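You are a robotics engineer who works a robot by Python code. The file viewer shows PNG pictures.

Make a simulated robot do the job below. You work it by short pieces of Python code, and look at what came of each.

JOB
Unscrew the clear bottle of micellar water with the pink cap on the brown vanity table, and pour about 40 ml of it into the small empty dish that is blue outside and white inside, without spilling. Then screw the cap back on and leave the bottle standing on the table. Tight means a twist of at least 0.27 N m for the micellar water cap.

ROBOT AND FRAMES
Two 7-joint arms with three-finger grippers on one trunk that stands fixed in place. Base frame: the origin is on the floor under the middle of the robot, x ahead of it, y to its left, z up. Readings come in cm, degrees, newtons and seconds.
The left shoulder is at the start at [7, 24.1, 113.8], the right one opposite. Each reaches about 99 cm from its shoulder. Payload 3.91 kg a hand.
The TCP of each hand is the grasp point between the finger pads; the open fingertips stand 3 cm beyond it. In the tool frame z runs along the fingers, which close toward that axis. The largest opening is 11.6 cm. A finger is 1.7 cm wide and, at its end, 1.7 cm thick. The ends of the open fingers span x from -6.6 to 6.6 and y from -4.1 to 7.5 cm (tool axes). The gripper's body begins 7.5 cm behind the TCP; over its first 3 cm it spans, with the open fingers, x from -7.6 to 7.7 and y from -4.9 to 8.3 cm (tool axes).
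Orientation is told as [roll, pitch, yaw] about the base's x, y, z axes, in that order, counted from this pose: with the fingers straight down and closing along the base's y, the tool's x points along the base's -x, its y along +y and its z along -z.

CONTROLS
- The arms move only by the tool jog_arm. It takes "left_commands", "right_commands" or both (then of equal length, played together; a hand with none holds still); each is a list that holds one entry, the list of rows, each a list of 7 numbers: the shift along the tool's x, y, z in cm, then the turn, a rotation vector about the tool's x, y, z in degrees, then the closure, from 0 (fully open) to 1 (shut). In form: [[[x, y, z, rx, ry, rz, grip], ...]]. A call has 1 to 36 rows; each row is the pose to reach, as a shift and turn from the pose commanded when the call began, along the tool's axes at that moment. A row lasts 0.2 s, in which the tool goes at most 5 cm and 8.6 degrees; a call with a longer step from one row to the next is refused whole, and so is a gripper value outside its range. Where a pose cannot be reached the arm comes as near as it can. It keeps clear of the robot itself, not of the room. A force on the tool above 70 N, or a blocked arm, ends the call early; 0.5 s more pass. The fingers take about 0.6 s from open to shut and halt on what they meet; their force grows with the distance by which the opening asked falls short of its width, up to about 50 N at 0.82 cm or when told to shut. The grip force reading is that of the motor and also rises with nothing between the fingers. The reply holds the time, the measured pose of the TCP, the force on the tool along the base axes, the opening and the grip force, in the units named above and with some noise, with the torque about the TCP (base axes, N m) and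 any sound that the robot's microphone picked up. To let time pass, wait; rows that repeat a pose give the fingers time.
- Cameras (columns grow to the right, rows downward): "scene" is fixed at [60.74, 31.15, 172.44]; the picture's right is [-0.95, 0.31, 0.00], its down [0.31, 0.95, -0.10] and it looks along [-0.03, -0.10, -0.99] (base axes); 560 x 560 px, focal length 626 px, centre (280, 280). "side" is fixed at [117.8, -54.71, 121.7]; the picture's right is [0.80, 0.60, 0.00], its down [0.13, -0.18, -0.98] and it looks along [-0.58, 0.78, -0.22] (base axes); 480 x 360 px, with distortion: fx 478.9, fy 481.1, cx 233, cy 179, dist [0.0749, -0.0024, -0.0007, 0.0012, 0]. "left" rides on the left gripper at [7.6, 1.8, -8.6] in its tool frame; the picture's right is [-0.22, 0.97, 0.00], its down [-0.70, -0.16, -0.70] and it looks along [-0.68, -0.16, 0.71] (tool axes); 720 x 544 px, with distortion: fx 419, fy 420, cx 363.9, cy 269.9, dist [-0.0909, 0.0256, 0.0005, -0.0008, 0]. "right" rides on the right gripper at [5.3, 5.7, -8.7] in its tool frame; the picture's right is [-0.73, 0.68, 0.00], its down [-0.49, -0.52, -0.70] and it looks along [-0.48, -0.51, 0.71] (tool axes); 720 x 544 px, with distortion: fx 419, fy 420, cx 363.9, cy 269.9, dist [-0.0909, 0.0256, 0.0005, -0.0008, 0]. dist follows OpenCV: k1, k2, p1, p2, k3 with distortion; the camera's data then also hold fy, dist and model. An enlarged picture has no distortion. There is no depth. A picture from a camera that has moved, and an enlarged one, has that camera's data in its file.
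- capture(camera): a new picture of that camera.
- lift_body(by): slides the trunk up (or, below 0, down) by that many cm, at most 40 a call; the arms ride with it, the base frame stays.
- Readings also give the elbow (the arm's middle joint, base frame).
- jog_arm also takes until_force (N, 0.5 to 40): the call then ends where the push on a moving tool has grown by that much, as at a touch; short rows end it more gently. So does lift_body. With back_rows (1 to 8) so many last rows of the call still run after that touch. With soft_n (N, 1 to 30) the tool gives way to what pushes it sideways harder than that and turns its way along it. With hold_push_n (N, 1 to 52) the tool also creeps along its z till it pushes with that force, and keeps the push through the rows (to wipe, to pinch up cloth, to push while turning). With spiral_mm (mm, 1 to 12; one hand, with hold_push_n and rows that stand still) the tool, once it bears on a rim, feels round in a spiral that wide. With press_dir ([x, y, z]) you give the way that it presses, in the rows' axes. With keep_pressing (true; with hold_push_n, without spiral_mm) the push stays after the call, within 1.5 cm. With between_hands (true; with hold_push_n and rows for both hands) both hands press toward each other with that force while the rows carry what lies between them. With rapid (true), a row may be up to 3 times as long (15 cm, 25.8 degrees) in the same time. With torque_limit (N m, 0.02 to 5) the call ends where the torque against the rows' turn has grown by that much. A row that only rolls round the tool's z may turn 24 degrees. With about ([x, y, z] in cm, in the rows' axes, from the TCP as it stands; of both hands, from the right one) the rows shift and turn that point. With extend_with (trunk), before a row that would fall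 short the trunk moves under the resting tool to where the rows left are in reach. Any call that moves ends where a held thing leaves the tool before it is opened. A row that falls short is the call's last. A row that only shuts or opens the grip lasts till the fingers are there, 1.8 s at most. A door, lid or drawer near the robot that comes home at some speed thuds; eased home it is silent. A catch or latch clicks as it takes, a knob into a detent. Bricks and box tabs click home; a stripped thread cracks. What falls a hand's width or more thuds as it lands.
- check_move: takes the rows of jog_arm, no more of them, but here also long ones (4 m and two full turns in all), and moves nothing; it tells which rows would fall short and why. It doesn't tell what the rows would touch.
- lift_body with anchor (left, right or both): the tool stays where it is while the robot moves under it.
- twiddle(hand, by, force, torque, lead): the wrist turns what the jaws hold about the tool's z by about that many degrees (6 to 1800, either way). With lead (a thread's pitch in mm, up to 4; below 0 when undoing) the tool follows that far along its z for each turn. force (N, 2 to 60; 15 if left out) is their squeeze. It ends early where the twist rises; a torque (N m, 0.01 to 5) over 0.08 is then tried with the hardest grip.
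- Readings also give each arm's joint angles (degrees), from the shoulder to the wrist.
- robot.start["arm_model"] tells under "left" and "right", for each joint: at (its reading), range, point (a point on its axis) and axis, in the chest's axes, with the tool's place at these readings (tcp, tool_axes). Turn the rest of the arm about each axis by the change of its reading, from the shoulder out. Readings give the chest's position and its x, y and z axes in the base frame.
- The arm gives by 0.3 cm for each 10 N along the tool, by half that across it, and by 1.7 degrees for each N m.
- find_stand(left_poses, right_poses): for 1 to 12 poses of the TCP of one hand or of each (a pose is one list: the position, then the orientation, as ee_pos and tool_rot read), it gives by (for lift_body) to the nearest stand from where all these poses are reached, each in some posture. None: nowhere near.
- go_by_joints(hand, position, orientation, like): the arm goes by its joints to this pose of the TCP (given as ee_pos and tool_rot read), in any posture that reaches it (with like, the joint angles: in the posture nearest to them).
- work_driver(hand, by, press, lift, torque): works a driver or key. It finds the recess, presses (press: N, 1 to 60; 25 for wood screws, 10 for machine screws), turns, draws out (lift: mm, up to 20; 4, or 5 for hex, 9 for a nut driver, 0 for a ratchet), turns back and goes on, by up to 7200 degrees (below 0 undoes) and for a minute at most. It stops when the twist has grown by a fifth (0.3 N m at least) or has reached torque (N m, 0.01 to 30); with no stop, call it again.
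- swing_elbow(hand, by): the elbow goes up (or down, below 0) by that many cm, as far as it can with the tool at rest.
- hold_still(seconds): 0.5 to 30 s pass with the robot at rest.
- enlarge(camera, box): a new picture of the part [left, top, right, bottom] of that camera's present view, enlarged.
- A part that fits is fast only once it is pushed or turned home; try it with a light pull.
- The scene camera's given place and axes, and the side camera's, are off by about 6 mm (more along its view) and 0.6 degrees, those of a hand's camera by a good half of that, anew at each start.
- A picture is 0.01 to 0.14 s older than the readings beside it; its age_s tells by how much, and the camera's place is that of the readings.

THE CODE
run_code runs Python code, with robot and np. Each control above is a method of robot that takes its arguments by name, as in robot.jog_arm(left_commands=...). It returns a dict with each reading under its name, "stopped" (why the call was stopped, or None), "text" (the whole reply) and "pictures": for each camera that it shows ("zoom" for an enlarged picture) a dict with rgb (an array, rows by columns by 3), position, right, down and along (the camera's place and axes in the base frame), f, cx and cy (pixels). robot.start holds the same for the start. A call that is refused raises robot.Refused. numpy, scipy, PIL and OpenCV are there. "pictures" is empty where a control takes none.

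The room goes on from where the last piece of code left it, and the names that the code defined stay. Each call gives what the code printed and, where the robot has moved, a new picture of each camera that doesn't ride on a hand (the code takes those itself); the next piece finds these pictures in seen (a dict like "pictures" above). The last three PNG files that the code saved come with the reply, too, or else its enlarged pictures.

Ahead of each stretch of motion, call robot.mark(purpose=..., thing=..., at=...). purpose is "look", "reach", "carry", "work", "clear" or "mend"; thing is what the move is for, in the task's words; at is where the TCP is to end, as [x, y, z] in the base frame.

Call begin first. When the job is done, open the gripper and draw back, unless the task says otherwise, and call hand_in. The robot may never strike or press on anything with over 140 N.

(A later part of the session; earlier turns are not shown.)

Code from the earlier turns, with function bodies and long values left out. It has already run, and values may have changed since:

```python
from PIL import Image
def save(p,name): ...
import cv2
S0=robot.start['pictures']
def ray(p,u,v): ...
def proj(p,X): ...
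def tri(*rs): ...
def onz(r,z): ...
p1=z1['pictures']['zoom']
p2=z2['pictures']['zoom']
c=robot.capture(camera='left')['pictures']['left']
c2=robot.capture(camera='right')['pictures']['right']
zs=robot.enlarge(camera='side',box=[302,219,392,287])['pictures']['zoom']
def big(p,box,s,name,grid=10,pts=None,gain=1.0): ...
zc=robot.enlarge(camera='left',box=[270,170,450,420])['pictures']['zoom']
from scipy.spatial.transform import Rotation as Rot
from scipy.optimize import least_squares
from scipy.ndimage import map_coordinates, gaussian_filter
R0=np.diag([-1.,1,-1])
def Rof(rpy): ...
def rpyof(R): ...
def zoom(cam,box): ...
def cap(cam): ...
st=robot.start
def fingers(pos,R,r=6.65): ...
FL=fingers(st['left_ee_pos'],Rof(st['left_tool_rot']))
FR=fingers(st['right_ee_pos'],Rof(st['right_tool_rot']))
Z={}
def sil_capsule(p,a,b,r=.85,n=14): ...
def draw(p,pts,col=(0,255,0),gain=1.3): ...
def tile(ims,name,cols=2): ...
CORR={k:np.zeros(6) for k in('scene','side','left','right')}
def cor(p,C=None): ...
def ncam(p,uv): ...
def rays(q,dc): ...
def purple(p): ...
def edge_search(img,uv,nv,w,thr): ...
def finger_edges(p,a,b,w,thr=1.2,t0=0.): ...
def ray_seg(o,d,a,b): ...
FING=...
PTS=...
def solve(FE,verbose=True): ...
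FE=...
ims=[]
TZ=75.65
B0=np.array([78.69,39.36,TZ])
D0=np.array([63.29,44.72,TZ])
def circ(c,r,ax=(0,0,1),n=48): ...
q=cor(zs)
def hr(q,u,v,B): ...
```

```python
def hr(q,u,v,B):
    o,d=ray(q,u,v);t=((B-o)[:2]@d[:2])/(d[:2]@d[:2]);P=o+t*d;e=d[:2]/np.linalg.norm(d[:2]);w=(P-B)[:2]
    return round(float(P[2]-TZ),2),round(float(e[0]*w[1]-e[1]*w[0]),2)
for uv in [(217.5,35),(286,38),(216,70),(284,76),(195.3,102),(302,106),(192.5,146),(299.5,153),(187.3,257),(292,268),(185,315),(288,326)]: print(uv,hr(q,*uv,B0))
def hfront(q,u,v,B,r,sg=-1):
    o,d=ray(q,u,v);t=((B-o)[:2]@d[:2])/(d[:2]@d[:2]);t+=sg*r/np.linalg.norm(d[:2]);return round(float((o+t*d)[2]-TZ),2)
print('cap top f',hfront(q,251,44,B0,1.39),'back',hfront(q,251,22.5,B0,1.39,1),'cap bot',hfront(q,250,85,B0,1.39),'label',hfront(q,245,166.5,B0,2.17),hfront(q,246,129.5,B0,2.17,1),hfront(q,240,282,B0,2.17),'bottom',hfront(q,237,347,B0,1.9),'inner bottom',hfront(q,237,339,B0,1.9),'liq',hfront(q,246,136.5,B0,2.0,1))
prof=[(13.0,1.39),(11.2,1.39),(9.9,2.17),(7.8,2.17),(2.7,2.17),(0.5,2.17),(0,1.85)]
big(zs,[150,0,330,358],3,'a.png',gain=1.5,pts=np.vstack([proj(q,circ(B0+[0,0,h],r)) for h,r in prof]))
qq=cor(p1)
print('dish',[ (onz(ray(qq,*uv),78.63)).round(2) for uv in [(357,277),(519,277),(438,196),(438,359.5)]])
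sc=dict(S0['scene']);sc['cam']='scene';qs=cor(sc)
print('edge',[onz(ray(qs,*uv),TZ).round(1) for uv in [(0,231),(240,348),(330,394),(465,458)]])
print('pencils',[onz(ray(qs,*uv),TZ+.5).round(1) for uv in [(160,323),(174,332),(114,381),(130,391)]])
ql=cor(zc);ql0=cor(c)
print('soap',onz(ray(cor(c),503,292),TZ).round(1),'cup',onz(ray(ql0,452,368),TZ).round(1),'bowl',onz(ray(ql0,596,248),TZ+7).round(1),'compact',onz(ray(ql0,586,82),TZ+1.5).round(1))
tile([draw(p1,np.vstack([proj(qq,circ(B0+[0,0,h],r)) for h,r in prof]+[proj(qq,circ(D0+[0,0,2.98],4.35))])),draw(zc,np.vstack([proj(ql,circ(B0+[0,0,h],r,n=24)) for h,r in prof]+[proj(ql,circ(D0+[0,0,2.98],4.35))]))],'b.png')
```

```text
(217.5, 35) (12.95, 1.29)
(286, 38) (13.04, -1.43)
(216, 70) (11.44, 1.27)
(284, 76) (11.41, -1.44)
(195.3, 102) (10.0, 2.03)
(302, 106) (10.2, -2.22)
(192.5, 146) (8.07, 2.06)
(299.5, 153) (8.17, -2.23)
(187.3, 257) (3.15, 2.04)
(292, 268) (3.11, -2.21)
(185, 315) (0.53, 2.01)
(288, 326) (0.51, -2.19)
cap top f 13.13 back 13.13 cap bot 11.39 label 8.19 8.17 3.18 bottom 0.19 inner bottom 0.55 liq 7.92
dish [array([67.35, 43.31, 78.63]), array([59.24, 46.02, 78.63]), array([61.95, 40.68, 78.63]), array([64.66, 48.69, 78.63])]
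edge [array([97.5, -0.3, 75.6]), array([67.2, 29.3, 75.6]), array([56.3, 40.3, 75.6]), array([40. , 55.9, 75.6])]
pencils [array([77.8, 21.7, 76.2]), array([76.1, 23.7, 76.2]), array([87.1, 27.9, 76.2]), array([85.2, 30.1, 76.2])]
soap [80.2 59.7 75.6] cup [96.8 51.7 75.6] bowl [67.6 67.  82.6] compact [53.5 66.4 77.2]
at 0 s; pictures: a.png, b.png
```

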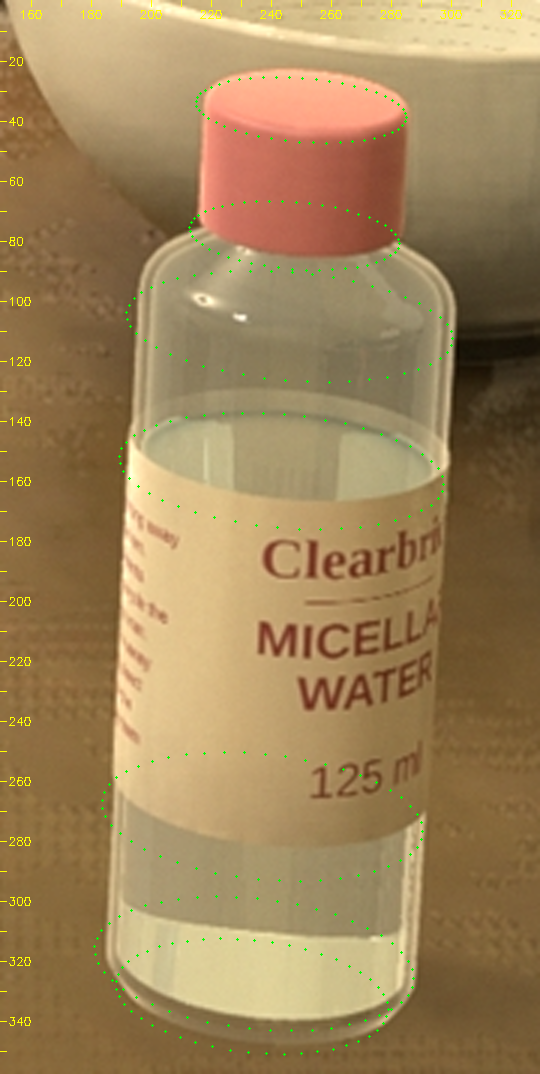

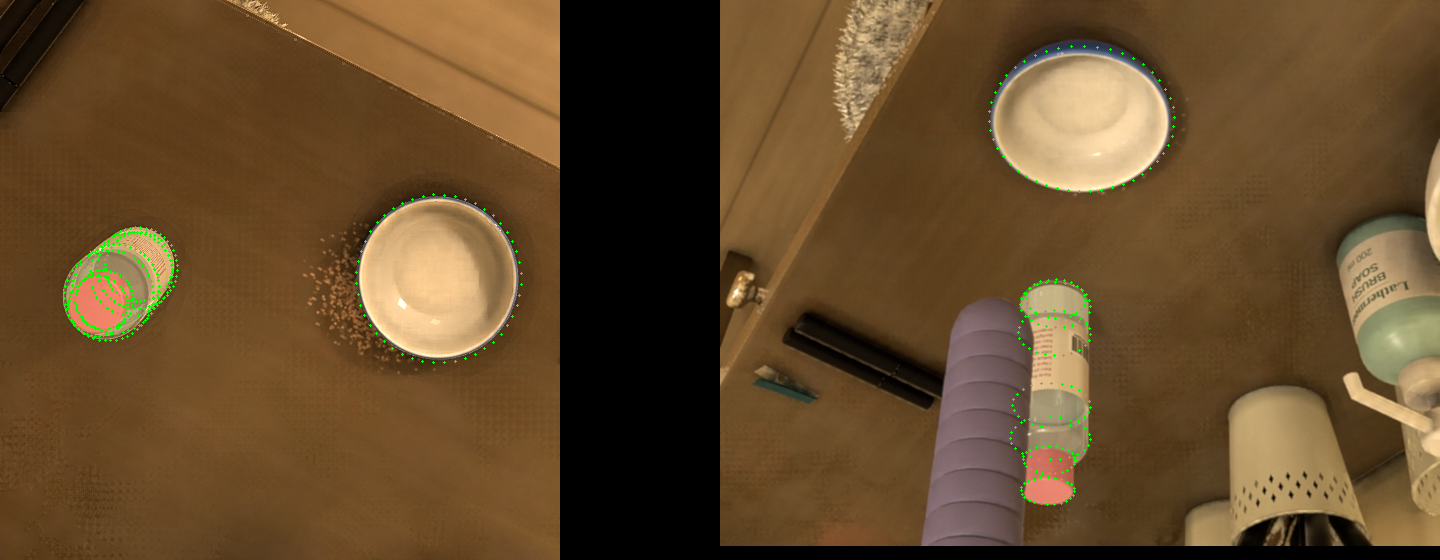

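```python
AM=robot.start['arm_model']
def fk(hand,q,chest=None):
    m=AM[hand];R=np.eye(3);t=np.zeros(3);ax=[];pt=[]
    for a,p_,q0,qi in zip(m['axis'],m['point'],m['at'],q):
        a=np.array(a)/np.linalg.norm(a);p_=np.array(p_)
        ax.append(R@a);pt.append(R@p_+t)
        Ri=Rot.from_rotvec(a*np.radians(qi-q0)).as_matrix()
        t=R@(p_-Ri@p_)+t;R=R@Ri
    cp,cR=chest or CH
    T=np.array(m['tool_axes']).T
    return cp+cR@(R@np.array(m['tcp'])+t),cR@R@T,np.array(ax)@cR.T,np.array(pt)@cR.T+cp
CH=(np.array(st['chest position']),np.array(st['chest axes']).T)
print(fk('left',st['left_joint angles'])[:2],fk('right',st['right_joint angles'])[0])
def ik(hand,P,R,q,it=40,ns=0.02):
    rg=np.array(AM[hand]['range']);q=np.array(q,float);mid=rg.mean(1);half=(rg[:,1]-rg[:,0])/2
    for k in range(it):
        p_,R_,ax,pt=fk(hand,q)
        e=np.r_[(P-p_)/30,Rot.from_matrix(R@R_.T).as_rotvec()]
        J=np.vstack([np.cross(ax,p_-pt).T/30,ax.T])
        Ji=J.T@np.linalg.inv(J@J.T+1e-4*np.eye(6))
        dq=Ji@e
        if k<3: dq+=(np.eye(7)-Ji@J)@(-ns*((q-mid)/half)**5*3)
        m_=np.abs(dq).max()
        if m_>.2: dq*=.2/m_
        q=np.clip(q+np.degrees(dq),rg[:,0],rg[:,1])
        if k>=3 and np.linalg.norm(e)<1e-3: break
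    return q,np.linalg.norm(e)
def sidegrasp(psi,th,al):
    psi,th,al=np.radians([psi,th,al])
    f=np.array([np.cos(psi),np.sin(psi),0]);up=np.array([0,0,1.])
    z=f*np.cos(th)-up*np.sin(th);u=f*np.sin(th)+up*np.cos(th);r=np.cross(z,u)
    x=u*np.cos(al)-r*np.sin(al);y=u*np.sin(al)+r*np.cos(al)
    return np.array([x,y,z]).T
def interp(P0,Ra,P1,Rb,n):
    rv=Rot.from_matrix(Rb@Ra.T).as_rotvec()
    return [(P0+(P1-P0)*t,Rot.from_rotvec(rv*t).as_matrix()@Ra) for t in np.linspace(0,1,n+1)[1:]]
def track(hand,poses,q):
    Q=[];E=[]
    for P,R in poses:
        q,e=ik(hand,P,R,q);Q.append(q);E.append(e)
    return np.array(Q),max(E)
np.set_printoptions(suppress=True,linewidth=160,precision=2)
PL0=np.array(st['left_ee_pos']);RL0=Rof(st['left_tool_rot'])
for al in(120,180,240,60,300):
  for psi in (15,35):
    Rg=sidegrasp(psi,22,al);Pg=B0+[0,0,5.8]
    Q,e=track('left',interp(PL0,RL0,Pg-10*Rg[:,2],Rg,20)+interp(Pg-10*Rg[:,2],Rg,Pg,Rg,4),st['left_joint angles'])
    Rs=sidegrasp(-10,22,al);Ps=np.array([61,20,90.])
    Q2,e2=track('left',interp(Pg,Rg,Ps,Rs,10),Q[-1])
    print(al,psi,'turn',np.degrees(Rot.from_matrix(Rg@RL0.T).magnitude()).round(),'grasp',Q[-1].round(),round(e,3),'elbow',fk('left',Q[-1])[3][3].round(),'stn',Q2[-1].round(),round(e2,3))
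    for sg,pp in((1,40),(-1,0)):
        f=np.array([np.cos(np.radians(pp)),np.sin(np.radians(pp)),0])
        Rp=Rot.from_rotvec(f*sg*np.radians(90)).as_matrix()@sidegrasp(pp,22,al)
        m=Rot.from_rotvec(f*sg*np.radians(90)).apply([0,0,1])
        Q3,e3=track('left',interp(Ps,Rs,D0+[0,0,7]-m*8.5,Rp,14),Q2[-1])
        print('     pour',sg,Q3[-1].round(),round(e3,3),'elbow',fk('left',Q3[-1])[3][3].round())
```

```text
(array([ 45.06972322,  49.17749078, 103.35417635]), array([[-1.00002491e+00,  8.10516883e-04,  1.49035123e-03],
       [ 8.00753561e-04,  1.00000059e+00,  8.75251892e-04],
       [-1.49004815e-03,  8.75082821e-04, -1.00002599e+00]])) [ 42.96014238   3.34386848 106.87803187]
120 15 turn 80.0 grasp [113.  10.  -4.  92.  -9.  55. -77.] 0.0 elbow [ 42.  31. 125.] stn [134.   4.   2. 132. -31.  77. -86.] 0.0
     pour 1 [ 101.  -16.  -23.  105.   48.   78. -161.] 0.0 elbow [ 43.  15. 118.]
     pour -1 [110.  51.   6. 105. -92.  83.  -3.] 0.0 elbow [ 30.  53. 119.]
120 35 turn 72.0 grasp [110.  -8. -13.  87.  32.  48. -78.] 0.0 elbow [ 43.  20. 123.] stn [134.  -5.  -1. 132. -31.  79. -77.] 0.0
     pour 1 [ 101.  -17.  -24.  105.   49.   77. -160.] 0.0 elbow [ 43.  14. 118.]
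     pour -1 [111.  44.   1. 105. -90.  91.  -3.] 0.0 elbow [ 33.  50. 120.]
180 15 turn 69.0 grasp [109.  35.  21.  92. -13.  57. -50.] 0.0 elbow [ 37.  44. 121.] stn [128.  37.  18. 132. -29.  70. -60.] 0.0
     pour 1 [ 106.    0.  -10.  105.   29.   97. -116.] 0.0 elbow [ 43.  25. 121.]
     pour -1 [ 95.  71.  35. 105. -97.  59.  59.] 0.0 elbow [ 21.  58. 112.]
180 35 turn 76.0 grasp [111.   9.   5.  87.  22.  61. -39.] 0.0 elbow [ 42.  30. 124.] stn [134.  10.   5. 132. -31.  76. -32.] 0.0
     pour 1 [ 103.  -10.  -18.  105.   42.   85. -106.] 0.0 elbow [ 43.  18. 119.]
     pour -1 [109.  56.  10. 105. -93.  78.  57.] 0.0 elbow [ 28.  54. 118.]
240 15 turn 98.0 grasp [ 99.  47.  41.  92. -15.  57.  -8.] 0.0 elbow [ 34.  50. 116.] stn [113.  56.  37. 132. -25.  67. -23.] 0.0
     pour 1 [107.  19.   4. 105.   5. 118. -77.] 0.0 elbow [ 41.  36. 121.]
     pour -1 [  80.   75.   54.  105. -100.   52.  120.] 0.0 elbow [ 18.  59. 110.]
240 35 turn 112.0 grasp [104.  31.  31.  87.   4.  75.  -5.] 0.0 elbow [ 39.  42. 119.] stn [125.  43.  22. 132. -28.  69.  -6.] 0.0
     pour 1 [107.   5.  -6. 105.  23. 103. -61.] 0.0 elbow [ 43.  28. 121.]
     pour -1 [ 91.  72.  40. 105. -98.  57. 119.] 0.0 elbow [ 20.  59. 112.]
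60 15 turn 119.0 grasp [ 109.   -7.  -21.   92.   -8.   53. -112.] 0.0 elbow [ 43.  20. 123.] stn [ 134.  -13.   -4.  132.  -31.   80. -129.] 0.0
     pour 1 [  80.  -23.  -51.  108.   75.   55. -172.] 0.866 elbow [ 41.  12. 106.]
     pour -1 [111.  37.  -4. 105. -89.  99. -63.] 0.0 elbow [ 36.  46. 121.]
60 35 turn 105.0 grasp [ 109.  -11.  -16.   87.   33.   45. -134.] 0.343 elbow [ 43.  18. 123.] stn [ 134.  -12.   -4.  132.  -31.   80. -130.] 0.0
     pour 1 [  80.  -23.  -51.  108.   75.   55. -172.] 0.866 elbow [ 41.  12. 106.]
     pour -1 [111.  37.  -4. 105. -89.  99. -63.] 0.0 elbow [ 36.  47. 121.]
300 15 turn 143.0 grasp [  23.   39.  147.   93.  164.  -54. -169.] 0.663 elbow [21. 46. 87.] stn [   8.   48.  147.  136.  164.  -67. -172.] 0.621
     pour 1 [  11.   53.  141.  107.  164. -119. -172.] 0.604 elbow [14. 52. 91.]
     pour -1 [ 52.  78.  87. 105. 101. -45.  25.] 0.668 elbow [ 16.  60. 107.]
300 35 turn 159.0 grasp [94. 40. 49. 87. -5. 80. 41.] 0.015 elbow [ 37.  46. 114.] stn [110.  59.  42. 132. -25.  66.  34.] 0.0
     pour 1 [107.  23.   7. 105.  -1. 121. -22.] 0.0 elbow [ 41.  38. 121.]
     pour -1 [ 86.  74.  47. 105. -99.  55. 172.] 0.133 elbow [ 19.  59. 111.]
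at 0 s; pictures: none, as the robot has not moved
```

```python
B0=np.array([78.74,39.38,TZ]);RB=2.11
PSI,TH,AL=40,20,120
UP=np.array([0,0,1.])
def fwd(psi): return np.array([np.cos(np.radians(psi)),np.sin(np.radians(psi)),0])
eS=np.array([np.cos(np.radians(210)),np.sin(np.radians(210)),0])
def grasp_pose(B,psi,hc=5.75,d=-0.5):
    R=sidegrasp(psi,TH,AL);return B+UP*hc-R@(eS*0.98+[0,0,d]),R
def gripper_pts(r,hand='left'):
    P=[]
    for a in(90,210,330):
        e=np.array([np.cos(np.radians(a)),np.sin(np.radians(a)),0]);t=np.array([-e[1],e[0],0])
        for z in np.linspace(-6,2.15,8): P.append([*(e*r+[0,0,z]),.85])
        for rr in(r-1.1,r+1.65):
            for s in(-1.1,1.1):
                for z in(-6.5,-8.8): P.append([*(e*rr+t*s+[0,0,z]),0])
        for rr in(4,6,8.3):
            for s in(-1.3,1.3):
                for z in(-8.8,-10.8): P.append([*(e*rr+t*s+[0,0,z]),0])
    P.append([7.6,1.8,-9.4,2.2] if hand=='left' else [5.3,5.7,-9.4,2.2]);P.append([-4.6,3.2,-10,2.2])
    for z in(-10,-13,-16): P.append([0,0,z,4])
    P.append([0,0,-22.5,6])
    return np.array(P)
def clearance(P,R,r,extra=None):
    G=gripper_pts(r)
    if extra is not None: G=np.vstack([G,extra])
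    W=P+G[:,:3]@R.T;rad=G[:,3]
    ed=np.maximum(0,(96.3-W[:,0]-W[:,1])/2**.5)
    tb=np.where(ed>0,np.hypot(ed,np.maximum(0,W[:,2]-TZ)),W[:,2]-TZ)-rad
    def cyl(C,rr,h): return (np.hypot(np.maximum(0,np.linalg.norm(W[:,:2]-C[:2],axis=1)-rr),np.maximum(0,W[:,2]-TZ-h))-rad).min()
    return tb.min(),cyl(D0,4.3,3.05),cyl(B0,RB,13.1),cyl(np.array([67.6,67]),9.5,7.5),cyl(np.array([52.7,52]),5.2,.85)
CMD={'left':(PL0.copy(),RL0.copy()),'right':(np.array(st['right_ee_pos']),Rof(st['right_tool_rot']))}
GR={'left':0.,'right':0.}
def mkrows(hand,poses,grips):
    P0,Ra=CMD[hand]
    if np.isscalar(grips): grips=[grips]*len(poses)
    return [[*map(float,Ra.T@(P-P0)),*map(float,np.degrees(Rot.from_matrix(Ra.T@R).as_rotvec())),float(g)] for (P,R),g in zip(poses,grips)]
def ease(n,a=0.3):
    t=(np.arange(n)+.5)/n;v=np.minimum(1,np.minimum(t/a,(1-t)/a));v=np.sin(v*np.pi/2);s=np.cumsum(v);return s/s[-1]
def bez(ctrl,s):
    from math import comb
    n=len(ctrl)-1;return sum(comb(n,i)*s**i*(1-s)**(n-i)*np.array(ci) for i,ci in enumerate(ctrl))
def slerp(Ra,Rb,s): return Rot.from_rotvec(Rot.from_matrix(Rb@Ra.T).as_rotvec()*s).as_matrix()@Ra
def steps(hand,poses):
    L=[CMD[hand]]+list(poses)
    return max(np.linalg.norm(a[0]-b[0]) for a,b in zip(L,L[1:])),max(np.degrees(Rot.from_matrix(a[1]@b[1].T).magnitude()) for a,b in zip(L,L[1:]))
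Pg,Rg=grasp_pose(B0,PSI)
Ppre=Pg-Rg[:,2]*7.5+UP*.8
print(Pg,rpyof(Rg),clearance(Pg,Rg,3.93),clearance(Pg+UP*.35,Rg,4.65))
S=ease(17)
path1=[(bez([PL0,PL0+[8,-8,-1],Ppre-Rg[:,2]*7+UP*4,Ppre],s),slerp(RL0,Rg,min(1,s*1.05))) for s in S]
g1=[0.33*min(1,s*1.3) for s in S]
print(steps('left',path1))
for (P,R),g in zip(path1,g1): print(P,np.round(clearance(P,R,6.65-5.8*g),1))
PSt=np.array([60,20,84.]);Ps,Rs=grasp_pose(PSt,-5)
def pour_pose(Lip,mu,tau,beta):
    m=fwd(mu);ax=np.cross(UP,m)
    Ru=sidegrasp(mu+90,TH,AL);Pu,_=grasp_pose(np.zeros(3),mu+90)
    Rz=Rot.from_rotvec(UP*np.radians(beta)).as_matrix();Rt=Rot.from_rotvec(ax*np.radians(tau)).as_matrix()
    return Lip+Rt@(Rz@Pu-(UP*12.9+m*1.0)),Rt@Rz@Ru
for mu in(-50,-65,-80):
  for beta in(-20,20):
    Pp,Rp=pour_pose(D0+UP*6-fwd(mu)*1.2,mu,86,beta)
    r=robot.check_move(left_commands=[mkrows('left',path1+[(Pg,Rg),(Pg+UP*6,Rg),(Ps,Rs),pour_pose(D0+UP*9-fwd(mu)*1.2,mu,60,beta),(Pp,Rp)],.3)])
    print(mu,beta,Rp[:,2],np.round(clearance(Pp,Rp,3.9),1),r['text'][:500])
print(r.keys())
```

```text
[78.47 40.43 81.23] [ 67.2  -28.02 -38.83] (np.float64(0.7954217324839391), np.float64(1.6657297412050616), np.float64(-0.005871528087063704), np.float64(15.33733563871759), np.float64(12.002146311405543)) (np.float64(0.5594874019123864), np.float64(1.9967790783130237), np.float64(0.34505343272245226), np.float64(15.297836436384701), np.float64(12.149566127611614))
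(np.float64(3.2188687269122918), np.float64(5.711719909808897))
[ 45.7   49.02 102.9 ] [24.3 22.5 27.7 22.4 23.4]
[ 46.54  48.21 102.75] [24.2 22.1 26.8 22.2 23.4]
[ 47.93  46.93 102.38] [23.9 21.5 25.3 21.8 23.2]
[ 49.8   45.32 101.72] [22.7 20.6 23.3 21.2 22.1]
[ 52.01  43.54 100.74] [21.2 19.6 20.9 20.6 20.7]
[54.36 41.8  99.53] [19.4 18.5 18.4 20.1 19.3]
[56.75 40.17 98.14] [17.5 16.1 15.9 19.6 18. ]
[59.16 38.69 96.6 ] [15.6 13.7 13.4 19.2 17. ]
[61.54 37.39 94.95] [13.7 11.6 11.1 19.  16.4]
[63.85 36.33 93.23] [11.9  9.7  9.  19.  16.2]
[66.04 35.52 91.48] [10.2  8.1  7.3 19.  16.4]
[68.09 35.03 89.72] [ 8.5  7.   6.  19.1 16.9]
[69.9  34.87 88.03] [ 6.8  6.2  4.9 19.  17.1]
[71.34 35.05 86.58] [ 5.4  5.9  3.3 18.9 15.7]
[72.33 35.41 85.48] [ 4.4  5.9  2.3 18.6 14.6]
[72.89 35.76 84.82] [ 3.7  5.9  1.8 18.2 14.1]
[73.07 35.9  84.59] [ 3.5  5.8  1.6 18.1 13.9]
-50 -20 [ 0.47  0.81 -0.34] [ 2.   3.1 15.2  5.1  1.2] left hand would fall short: row 9 (row 9: the arm would meet the robot's body; short by 3.3 cm and 6.0 degrees; another posture of the arm reaches the last pose; with extend_with the robot looks for a place from which the rows are in reach)
-50 20 [0.44 0.85 0.3 ] [-3.7 -0.2 16.1  4.8  0.3] left hand would fall short: row 9 (row 9: the arm would meet the robot's body; short by 3.3 cm and 6.0 degrees; another posture of the arm reaches the last pose; with extend_with the robot looks for a place from which the rows are in reach)
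-65 -20 [ 0.67  0.66 -0.34] [ 2.   3.1 16.1  2.3  1.8] left hand would fall short: row 9 (row 9: the arm would meet the robot's body; short by 3.3 cm and 6.0 degrees; another posture of the arm reaches the last pose; with extend_with the robot looks for a place from which the rows are in reach)
-65 20 [0.65 0.7  0.3 ] [-3.7 -0.2 17.1  3.2 -0. ] left hand would fall short: row 9 (row 9: the arm would meet the robot's body; short by 3.3 cm and 6.0 degrees; another posture of the arm reaches the last pose; with extend_with the robot looks for a place from which the rows are in reach)
-80 -20 [ 0.81  0.47 -0.34] [ 2.   3.1 14.3  0.5  1.6] left hand would fall short: row 9, 21, 22 (row 9: the arm would meet the robot's body; short by 3.3 cm and 6.0 degrees; another posture of the arm reaches the last pose; with extend_with the robot looks for a place from which the rows are in reach)
-80 20 [0.81 0.51 0.3 ] [-3.7 -0.2 15.7  2.  -1.1] left hand would fall short: row 9 (row 9: the arm would meet the robot's body; short by 3.3 cm and 6.0 degrees; another posture of the arm reaches the last pose; with extend_with the robot looks for a place from which the rows are in reach)
dict_keys(['stopped', 'text', 'left hand would fall short', 'pictures'])
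at 0 s; pictures: scene, side
```

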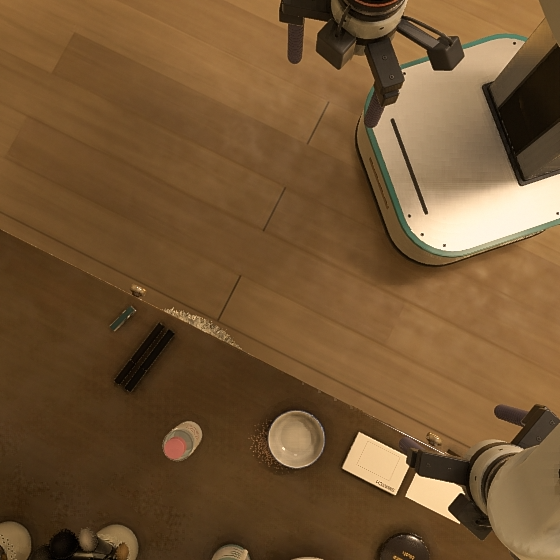

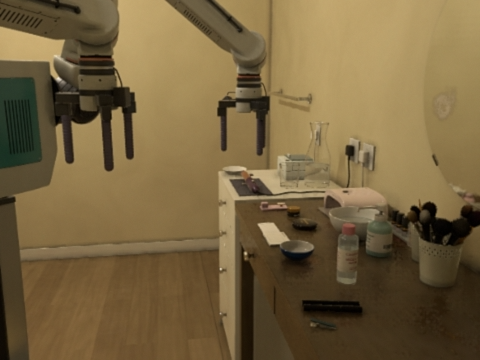

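```python
Q,e=track('left',path1,st['left_joint angles'])
for q_ in Q: print(q_.round(),fk('left',q_)[3][3].round(),fk('left',q_)[3][5].round())
def test(path,extra=[]):
    r=robot.check_move(left_commands=[mkrows('left',path+extra,.3)]);return r['text'][:230]
var={}
for name,c1,c2_,k,pw in (('a',[10,-4,-1],[0,0,4],1.05,1),('b',[10,-4,-1],[0,0,6],1.0,1.5),('c',[8,-8,-4],[0,0,2],1.3,1),('d',[14,-2,-2],[3,3,7],1.0,1),('e',[5,-3,-5],[-3,3,4],1.2,1),('f',[8,-8,-1],[0,0,4],1.,2)):
    var[name]=[(bez([PL0,PL0+c1,Ppre-Rg[:,2]*7+c2_,Ppre],s),slerp(RL0,Rg,min(1,s*k)**pw)) for s in S]
    print(name,np.round(steps('left',var[name]),1),test(var[name],[(Pg,Rg)]))
```

```text
[160.   0. -37. 113.  31. -58. -30.] [ 22.  26. 148.] [ 45.  49. 125.]
[159.  -2. -36. 115.  32. -55. -31.] [ 22.  25. 148.] [ 46.  47. 125.]
[159.  -4. -34. 116.  32. -50. -33.] [ 23.  23. 147.] [ 46.  45. 125.]
[158.  -7. -32. 118.  32. -43. -34.] [ 23.  21. 147.] [ 47.  42. 124.]
[157. -10. -28. 120.  32. -35. -35.] [ 24.  19. 147.] [ 47.  39. 122.]
[155. -13. -25. 121.  32. -26. -36.] [ 25.  17. 146.] [ 48.  35. 120.]
[152. -16. -22. 121.  31. -18. -36.] [ 26.  15. 144.] [ 49.  32. 118.]
[149. -20. -20. 120.  31. -10. -35.] [ 28.  12. 142.] [ 50.  30. 115.]
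[144. -23. -19. 118.  30.  -3. -33.] [ 30.  11. 140.] [ 51.  28. 112.]
[139. -23. -20. 116.  37.   4. -40.] [ 32.  11. 138.] [ 52.  28. 109.]
[136. -23. -14. 114.  57.  18. -70.] [ 33.  10. 136.] [ 53.  24. 106.]
[131. -22. -13. 110.  53.  29. -71.] [ 35.  11. 134.] [ 54.  22. 102.]
[126. -21. -12. 107.  49.  38. -72.] [ 37.  11. 132.] [55. 22. 99.]
[121. -21. -12. 104.  45.  45. -74.] [ 38.  12. 129.] [56. 22. 96.]
[118. -20. -13. 101.  42.  51. -75.] [ 40.  12. 127.] [56. 22. 93.]
[117. -17. -12.  99.  41.  53. -77.] [ 40.  14. 127.] [57. 22. 93.]
[117. -15. -10.  99.  40.  54. -79.] [ 40.  15. 127.] [57. 22. 92.]
a [3.2 5.7] left hand would fall short: row 9 (row 9: the arm would meet the robot's body; short by 2.2 cm and 4.0 degrees; another posture of the arm reaches the last pose; with extend_with the robot looks for a place from which the rows are
b [3.2 7.2] left hand would fall short: row 11 (row 11: the arm would meet the robot's body; short by 2.8 cm and 7.0 degrees; another posture of the arm reaches the last pose; with extend_with the robot looks for a place from which the rows a
c [3.3 7.1] left hand would fall short: row 7 (row 7: the arm would meet the robot's body; short by 0.8 cm and 2.0 degrees; another posture of the arm reaches the last pose; with extend_with the robot looks for a place from which the rows are
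d [3.2 5.4] left hand would fall short: row 10 (row 10: the arm would meet the robot's body; short by 2.7 cm and 5.0 degrees; another posture of the arm reaches the last pose; with extend_with the robot looks for a place from which the rows a
e [3.1 6.5] every row is in reach
f [3.2 8.6] left hand would fall short: row 11 (row 11: the arm would meet the robot's body; short by 0.9 cm and 2.0 degrees; another posture of the arm reaches the last pose; with extend_with the robot looks for a place from which the rows a
at 0 s; pictures: scene, side
```

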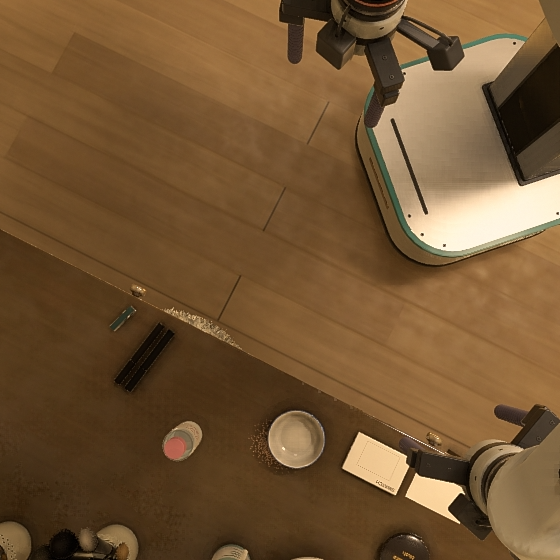

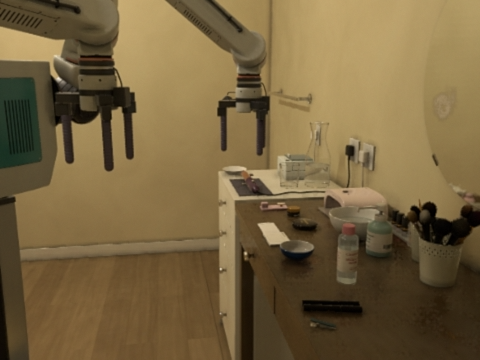

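```python
qL0=np.array(st['left_joint angles'])
off=PL0-fk('left',qL0)[0]
for seed in ([110,0,-10,99,30,55,-78],[112,12,-5,99,15,60,-75]):
    qf,e=ik('left',Ppre-off,Rg,seed,ns=0)
    print('goal',qf.round(),fk('left',qf)[3][3].round())
    S=ease(17)
    path=[]
    for s in S:
        P,R,_,pt=fk('left',qL0+(qf-qL0)*s);U,_,Vt=np.linalg.svd(R);path.append((P+off,U@Vt))
    path[-1]=(Ppre,Rg)
    for (P,R),g in zip(path,g1): print(P,R[:,2],np.round(clearance(P,R,6.65-5.8*g),1))
    Q,e=track('left',path,qL0);print([tuple(fk('left',q_)[3][3].round().tolist()) for q_ in Q[::2]])
    print(np.round(steps('left',path),1),test(path,[(Pg,Rg)]))
    var[str(seed)]=path
Q,e=track('left',var['e'],qL0);print([tuple(fk('left',q_)[3][3].round().tolist()) for q_ in Q[::2]])
```

```text
goal [118. -11.  -6. 100.  37.  59. -84.] [ 41.  17. 128.]
[ 46.03  49.31 102.71] [ 0.01  0.01 -1.  ] [24.1 22.2 27.4 22.  23.3]
[ 47.78  49.32 102.04] [ 0.05  0.04 -1.  ] [23.5 21.2 25.7 20.6 22.7]
[ 50.47  49.27 101.02] [ 0.11  0.09 -0.99] [21.8 19.8 23.  18.6 21.1]
[53.76 49.08 99.76] [ 0.18  0.15 -0.97] [19.8 18.5 19.8 16.6 19. ]
[57.25 48.68 98.38] [ 0.25  0.21 -0.94] [17.9 16.3 16.3 14.9 17.1]
[60.56 48.06 97.01] [ 0.33  0.26 -0.91] [16.2 13.5 13.  13.6 15.4]
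[63.59 47.24 95.66] [ 0.4   0.31 -0.86] [14.6 11.5  9.8 12.8 14.2]
[66.28 46.23 94.32] [ 0.47  0.36 -0.81] [13.1 10.   6.8 12.4 13.7]
[68.61 45.05 92.98] [ 0.53  0.4  -0.75] [11.6  8.6  4.1 12.4 14. ]
[70.54 43.73 91.64] [ 0.59  0.43 -0.69] [10.3  7.2  1.7 12.7 14.8]
[72.02 42.3  90.3 ] [ 0.63  0.47 -0.62] [ 9.   6.3 -0.3 13.6 15.8]
[73.05 40.79 88.94] [ 0.67  0.5  -0.55] [ 7.7  6.  -0.8 14.7 15.4]
[73.59 39.27 87.6 ] [ 0.7   0.53 -0.49] [ 6.4  5.9 -0.2 15.7 14.7]
[73.67 37.9  86.39] [ 0.71  0.56 -0.43] [ 5.2  5.8  1.1 16.7 14.2]
[73.45 36.82 85.43] [ 0.72  0.58 -0.38] [ 4.3  5.8  1.4 17.4 14. ]
[73.19 36.14 84.81] [ 0.72  0.6  -0.35] [ 3.7  5.8  1.5 17.9 13.9]
[73.07 35.9  84.59] [ 0.72  0.6  -0.34] [ 3.5  5.8  1.6 18.1 13.9]
[(23.0, 27.0, 147.0), (25.0, 26.0, 146.0), (28.0, 25.0, 144.0), (31.0, 24.0, 142.0), (35.0, 22.0, 139.0), (37.0, 17.0, 134.0), (39.0, 12.0, 129.0), (39.0, 11.0, 126.0), (40.0, 12.0, 126.0)]
[3.8 6.3] every row is in reach
goal [119.  -4.  -1. 100.  32.  65. -90.] [ 41.  21. 129.]
[ 46.05  49.3  102.67] [ 0.01  0.01 -1.  ] [24.1 22.2 27.4 21.9 23.2]
[ 47.87  49.26 101.91] [ 0.05  0.04 -1.  ] [23.4 21.1 25.5 20.4 22.6]
[ 50.66  49.12 100.74] [ 0.11  0.09 -0.99] [21.5 19.6 22.7 18.3 20.8]
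[54.05 48.81 99.31] [ 0.19  0.14 -0.97] [19.3 18.1 19.3 16.1 18.5]
[57.64 48.27 97.78] [ 0.27  0.19 -0.94] [17.3 15.5 15.6 14.3 16.5]
[61.03 47.52 96.28] [ 0.35  0.24 -0.91] [15.4 12.6 12.1 13.  14.7]
[64.1  46.58 94.85] [ 0.42  0.29 -0.86] [13.7 10.7  8.8 12.3 13.6]
[66.81 45.48 93.47] [ 0.49  0.33 -0.81] [12.2  9.1  5.8 12.  13.4]
[69.13 44.24 92.14] [ 0.56  0.36 -0.75] [10.8  7.7  3.1 12.3 13.9]
[71.02 42.91 90.86] [ 0.61  0.4  -0.68] [ 9.5  6.5  0.8 13.1 15. ]
[72.45 41.53 89.61] [ 0.66  0.43 -0.62] [ 8.3  6.  -0.8 14.1 15.9]
[73.4  40.12 88.39] [ 0.69  0.47 -0.55] [ 7.1  6.  -0.6 15.2 15.1]
[73.84 38.76 87.2 ] [ 0.71  0.51 -0.48] [ 6.   6.   0.4 16.2 14.5]
[73.82 37.57 86.15] [ 0.72  0.55 -0.42] [ 5.   6.   1.3 17.  14.1]
[73.53 36.66 85.31] [ 0.72  0.58 -0.38] [ 4.2  5.9  1.2 17.6 14. ]
[73.21 36.09 84.78] [ 0.72  0.6  -0.35] [ 3.7  5.9  1.5 18.  13.9]
[73.07 35.9  84.59] [ 0.72  0.6  -0.34] [ 3.5  5.8  1.6 18.1 13.9]
[(23.0, 27.0, 147.0), (25.0, 26.0, 146.0), (28.0, 26.0, 144.0), (31.0, 25.0, 142.0), (35.0, 23.0, 139.0), (37.0, 19.0, 135.0), (39.0, 14.0, 130.0), (40.0, 12.0, 127.0), (40.0, 13.0, 126.0)]
[3.9 6.5] every row is in reach
[(22.0, 26.0, 148.0), (23.0, 24.0, 147.0), (24.0, 21.0, 147.0), (27.0, 18.0, 145.0), (30.0, 13.0, 141.0), (34.0, 10.0, 135.0), (38.0, 10.0, 130.0), (40.0, 13.0, 128.0), (41.0, 16.0, 127.0)]
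at 0 s; pictures: scene, side
```

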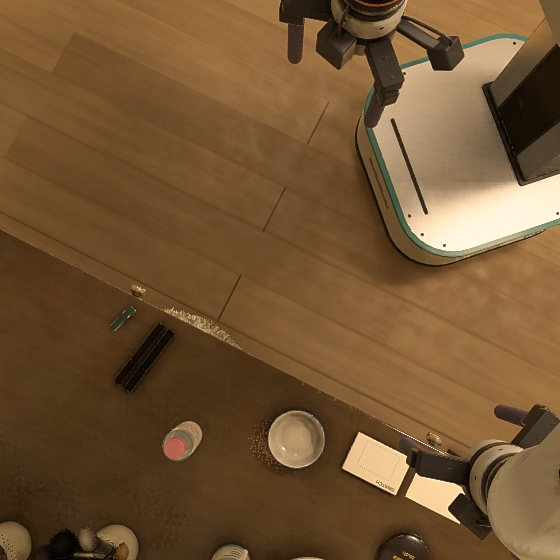

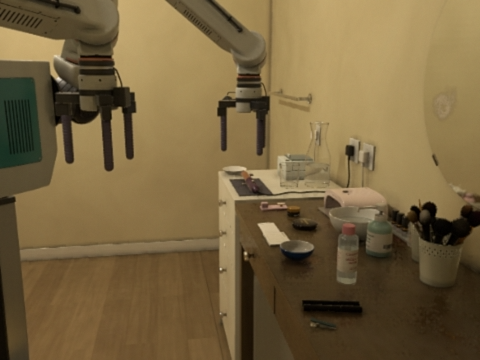

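```python
def sm(x): x=np.clip(x,0,1);return x*x*(3-2*x)
S=ease(18)
for ps0 in(0,10):
    path=[]
    for s in S:
        psi=ps0+(PSI-ps0)*sm((s-.35)/.65);th=90+(TH-90)*min(1,s/.8);al=(180-ps0)+(AL-180+ps0)*min(1,s/.95)
        path.append((bez([PL0,PL0+[9,-6,-4],Ppre-Rg[:,2]*5+[0,2,3],Ppre],s),sidegrasp(psi,th,al)))
    g1=[0.33*min(1,s*1.3) for s in S]
    Q,e=track('left',path,qL0);print([tuple(fk('left',q_)[3][3].round().tolist()) for q_ in Q[::2]],Q[-1].round())
    print(np.round(np.min([clearance(P,R,6.65-5.8*g) for (P,R),g in zip(path,g1)],0),1),np.round(steps('left',path),1))
    Pp,Rp=pour_pose(D0+UP*6-fwd(-50)*1.2,-50,86,-20)
    print(test(path,[(Pg,Rg),(Pg+UP*6,Rg),(Ps,Rs),pour_pose(D0+UP*9-fwd(-50)*1.2,-50,60,-20),(Pp,Rp)]))
    var[ps0]=path
for yaw in(0,-30,30):
    Rr=Rof([0,0,yaw]);Pr=PSt+UP*14.2
    Q,e=track('right',interp(*CMD['right'],Pr,Rr,10),st['right_joint angles']);print(Q[-1].round(),e,fk('right',Q[-1])[3][3].round())
    print(robot.check_move(right_commands=[mkrows('right',[(Pr+UP*5,Rr),(Pr,Rr)],.3)])['text'][:200])
```

```text
[(22.0, 27.0, 148.0), (21.0, 27.0, 148.0), (20.0, 31.0, 148.0), (20.0, 37.0, 146.0), (23.0, 44.0, 141.0), (30.0, 41.0, 137.0), (38.0, 33.0, 133.0), (40.0, 28.0, 129.0), (41.0, 28.0, 128.0)] [ 117.    7.    8.   99.   24.   74. -102.]
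[ 3.5  5.5  1.6 16.2 13.3] [3.  8.6]
every row is in reach
[(22.0, 27.0, 148.0), (22.0, 27.0, 148.0), (21.0, 29.0, 148.0), (21.0, 34.0, 147.0), (25.0, 38.0, 143.0), (32.0, 34.0, 139.0), (39.0, 26.0, 133.0), (41.0, 24.0, 130.0), (41.0, 24.0, 128.0)] [118.   0.   3.  99.  29.  68. -95.]
[ 3.5  5.4  1.6 16.3 13.7] [3.  7.7]
every row is in reach
[ 110.  -11.   71.   59.   89.   98. -145.] 9.763701233171306e-06 [ 41. -14. 125.]
every row is in reach
[ 110.  -11.   71.   59.   89.   98. -115.] 6.8070304440109285e-06 [ 41. -14. 125.]
every row is in reach
[ 110.  -11.   71.   59.   89.   98. -172.] 0.050896817874878354 [ 41. -14. 125.]
right hand would fall short: row 1, 2 (row 1: joint 7 at its end (1 is at the shoulder); short by 2.0 cm and 3.0 degrees; another posture of the arm reaches the last pose; with extend_with the robot l
at 0 s; pictures: scene, side
```

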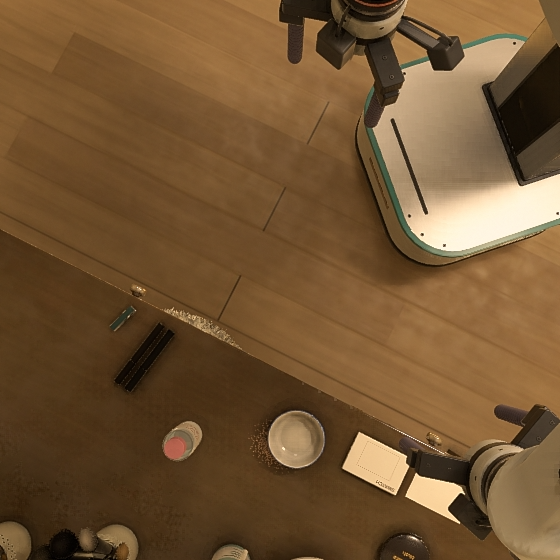

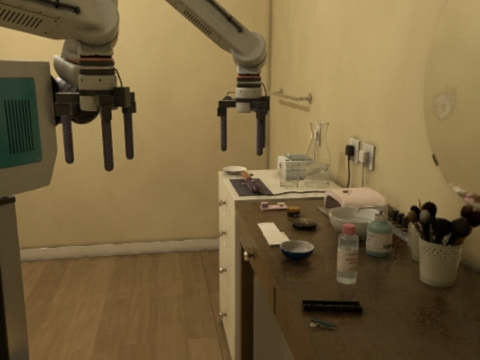

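```python
LAST={}
def show(r):
    print('stopped:',r['stopped'],'t',r.get('time'))
    for h in('left','right'):
        if h+'_ee_pos' in r:
            P=np.array(r[h+'_ee_pos']);R=Rof(r[h+'_tool_rot']);LAST[h]=(P,R,np.array(r[h+'_joint angles']))
            print(h,P,r[h+'_tool_rot'],'err',P-CMD[h][0],np.degrees(Rot.from_matrix(R@CMD[h][1].T).as_rotvec()),'F',r[h+'_wrist_force'],'T',r[h+'_torque'],'w',r[h+'_grip_width'],'gf',r[h+'_grip_force'],'q',r[h+'_joint angles'],'elb',r[h+'_elbow'])
    extra=[l for l in r['text'].split('\n') if not l.startswith(('left_','right_','time','chest axes','trunk'))]
    print(extra)
def go(L=None,gl=None,Rr=None,gr=None,**kw):
    a={}
    if L is not None: a['left_commands']=[mkrows('left',L,GR['left'] if gl is None else gl)]
    if Rr is not None: a['right_commands']=[mkrows('right',Rr,GR['right'] if gr is None else gr)]
    r=robot.jog_arm(**a,**kw)
    for h,p_ in(('left',L),('right',Rr)):
        if p_ is not None:
            CMD[h]=(np.array(p_[-1][0]),np.array(p_[-1][1]));GR[h]=a[h+'_commands'][0][-1][6]
    show(r);return r
robot.mark(purpose='reach',thing='bottle of micellar water',at=Pg.round(1).tolist())
r=go(var[10],g1)
cl=cap('left');save(cl,'a.png')
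zz=zoom('side',[270,190,410,300]);save(zz,'b.png')
```

```text
stopped: None t 4.7
left [72.9  35.86 84.91] [67.1, -28.1, -38.8] err [-0.17 -0.04  0.32] [-0.12 -0.   -0.02] F [0.4, -0.5, -0.6] T [-0.04, -0.01, 0.02] w 7.71 gf 0.1 q [118.9, -7.3, -3.1, 100.6, 34.1, 62.3, -87.1] elb [40.88, 19.6, 128.69]
right [ 43.41   3.37 106.64] [0.0, 0.0, 0.0] err [ 0.12 -0.11 -0.05] [0. 0. 0.] F [-0.5, -0.5, -0.7] T [-0.01, -0.03, -0.01] w 11.6 gf 0.1 q [126.4, 21.7, 77.5, 112.3, 93.1, 96.0, -125.1] elb [36.11, -34.85, 134.5]
["left joints allow a turn about the tool's z of: [30.0, -360.0]", 'chest position: [0.46, 0.07, 113.82]']
at 5 s; pictures: scene, side, a.png, b.png
```

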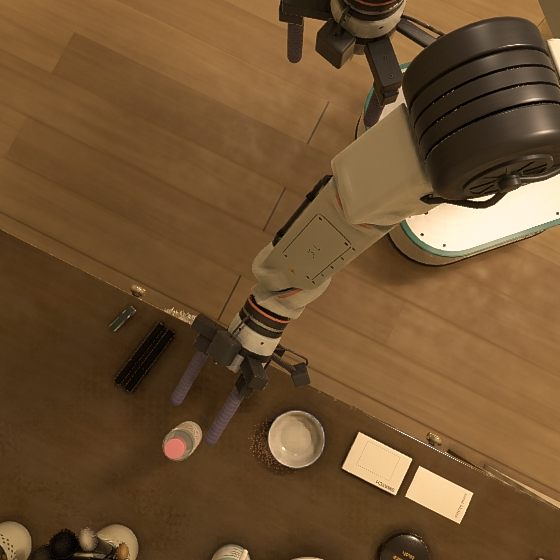

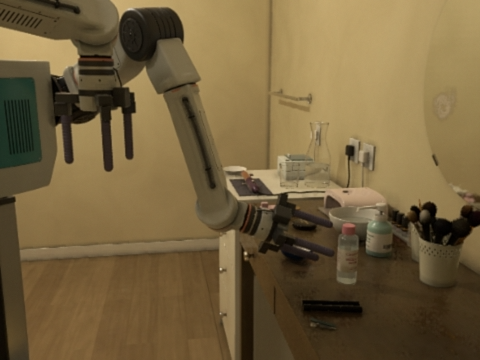

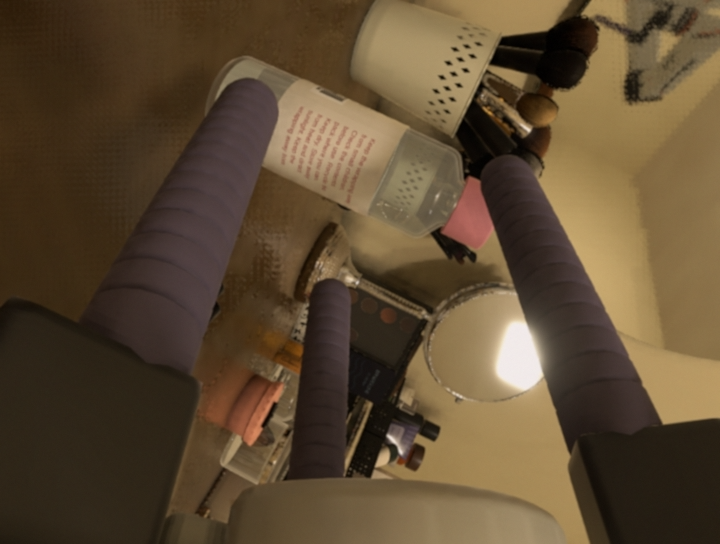

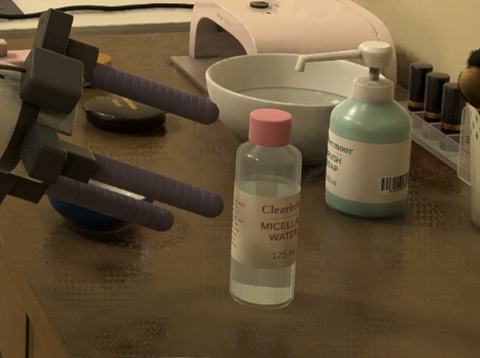

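```python
rs=[robot.capture(camera='left') for i in range(6)]
print(rs[0].keys())
for r_ in rs: print(r_.get('time'),r_.get('left_ee_pos'),r_.get('left_tool_rot'),r_.get('left_wrist_force'),r_['pictures']['left']['position'])
cl=rs[-1]['pictures']['left'];cl['cam']='left'
zl2=zoom('left',[190,30,520,280]);zsc=zoom('scene',[140,350,260,470]);zsd=zoom('side',[290,205,395,290])
Pm,Rm,_=LAST['left'];F2=fingers(Pm,Rm,7.71/2+.85)
def bottle_pts(B,ax=UP,n=36,pr=None):
    pr=pr or [(13.1,1.355),(11.37,1.355),(10.1,2.11),(8.17,2.13),(3.17,2.13),(0.5,2.11)]
    return np.vstack([circ(B+ax*h,r,ax,n) for h,r in pr])
ims=[]
for p in(zl2,zsc,zsd):
    q=cor(p);ims.append(draw(p,np.vstack([proj(q,sil_capsule(q,a+(b-a)*.5,b)[0]) for a,b in F2]+[proj(q,bottle_pts(B0))])))
tile(ims,'a.png')
```

```text
dict_keys(['stopped', 'text', 'taken', 'pictures'])
None None None None [61.38 35.71 85.79]
None None None None [61.38 35.71 85.79]
None None None None [61.38 35.71 85.79]
None None None None [61.38 35.71 85.79]
None None None None [61.38 35.71 85.79]
None None None None [61.38 35.71 85.79]
at 5 s; pictures: a.png
```

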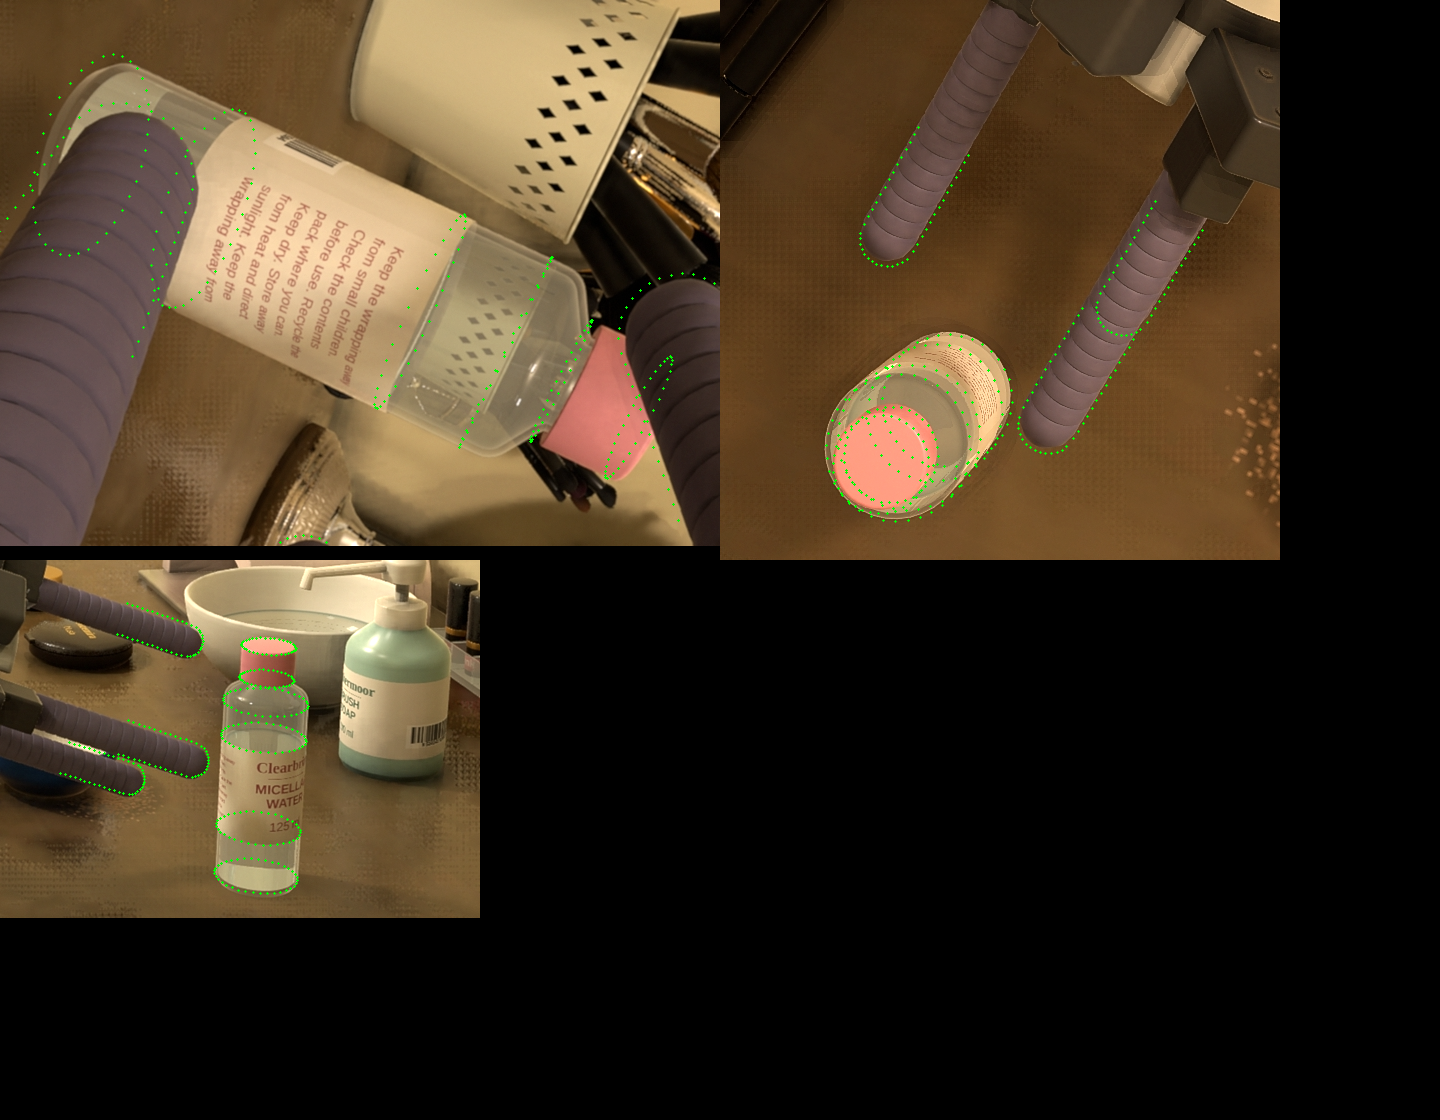

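```python
def camM(p):
    M=np.array([p['right'],p['down'],p['along']],float).T;U,_,Vt=np.linalg.svd(M);return U@Vt
def mount(ang,rad=7.79,z=-8.65,tilt=44.4):
    a=np.radians(ang);t=np.radians(tilt);e=np.array([np.cos(a),np.sin(a),0]);rt=np.array([-e[1],e[0],0]);al=-e*np.sin(t)+UP*np.cos(t)
    return e*rad+UP*z,np.array([rt,np.cross(al,rt),al]).T
print(camM(c).T@RL0, camM(c2).T@RL0)
MT={'left':mount(12.9),'right':mount(47.05,tilt=44.35)}
def toolpose(p):
    t,M=MT[p['cam']];R=camM(p)@M.T;return np.array(p['position'])-R@t,R
for p in(c,c2,cl): P,R=toolpose(p);print(P,rpyof(R))
print('cmd',CMD['left'][0],rpyof(CMD['left'][1]))
Pa,Ra=toolpose(c);Pb,Rb=toolpose(c2);Pm,Rm=toolpose(cl)
FL=fingers(Pa,Ra,6.66);FR=fingers(Pb,Rb,6.65);F2=fingers(Pm,Rm,7.74/2+.85)
FING=[(Z['sideR'],FR[0],.1),(Z['sideR'],FR[1],.1),(Z['sideR'],FR[2],.1),(Z['sideL'],FL[2],.1),(Z['sideL'],FL[1],.1),
      (Z['scR'],FR[0],.6),(Z['scR'],FR[1],.2),(Z['scL'],FL[2],.3),(Z['scL'],FL[1],.75)]+[(c,f,.3) for f in FL]+[(c2,f,.3) for f in FR]
FING+=[(cl,f,.3) for f in F2]+[(zsc,F2[0],.3),(zsc,F2[1],.3)]+[(zsd,f,.6) for f in F2]
zt=zoom('scene',[330,410,490,550]);save(zt,'b.png')
for w in(8,5,4):
    FE=[(p,f,finger_edges(p,*f,w*(0.6 if p['cam']=='side' else 1),t0=t0)) for p,f,t0 in FING]
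    X=solve(FE,w==4)
ims=[]
for p in(zl2,zsc,zsd):
    q=cor(p);ims.append(draw(p,np.vstack([proj(q,sil_capsule(q,a+(b-a)*.5,b)[0]) for a,b in F2]+[proj(q,bottle_pts(B0))])))
tile(ims,'a.png')
```

```text
[[-0.22  0.97  0.  ]
 [-0.7  -0.16 -0.7 ]
 [-0.68 -0.16  0.71]] [[-0.73  0.68  0.  ]
 [-0.49 -0.52 -0.7 ]
 [-0.47 -0.51  0.72]]
[ 45.49  49.23 102.99] [-0.04 -0.04  0.  ]
[ 43.4    3.43 106.7 ] [-0.04  0.12 -0.01]
[72.99 35.72 84.99] [ 67.07 -28.15 -38.82]
cmd [73.07 35.9  84.59] [ 67.2  -28.02 -38.83]
{'scene': array([-0.13, -0.39, -0.79, -0.06, -0.3 ,  0.37]), 'side': array([ 0.05, -0.48,  0.17, -0.36, -0.13, -0.04]), 'left': array([ 0.09,  0.06, -0.87, -0.16, -0.25, -0.02]), 'right': array([ 0.06, -0.09,  0.45,  0.07,  0.08, -0.22])} [-0.01  0.   -0.04] 42.46685021425712
r1 [53.29 48.66 76.64] [0.12 0.1  0.22]
r2 [56.04 51.42 76.55] [0.06 0.05 0.11]
r3 [52.27 55.21 76.54] [0.01 0.01]
r4 [49.53 52.47 76.52] [0.01 0.01]
bl [50.64 58.28 75.89] [0. 0.]
bl2 [44.31 64.66 75.86] [0.05 0.05]
cap [78.77 39.32 88.84] [0.11 0.14 0.13]
dish [63.4  44.68 78.8 ] [0.06 0.08 0.09]
at 5 s; pictures: b.png, a.png
```

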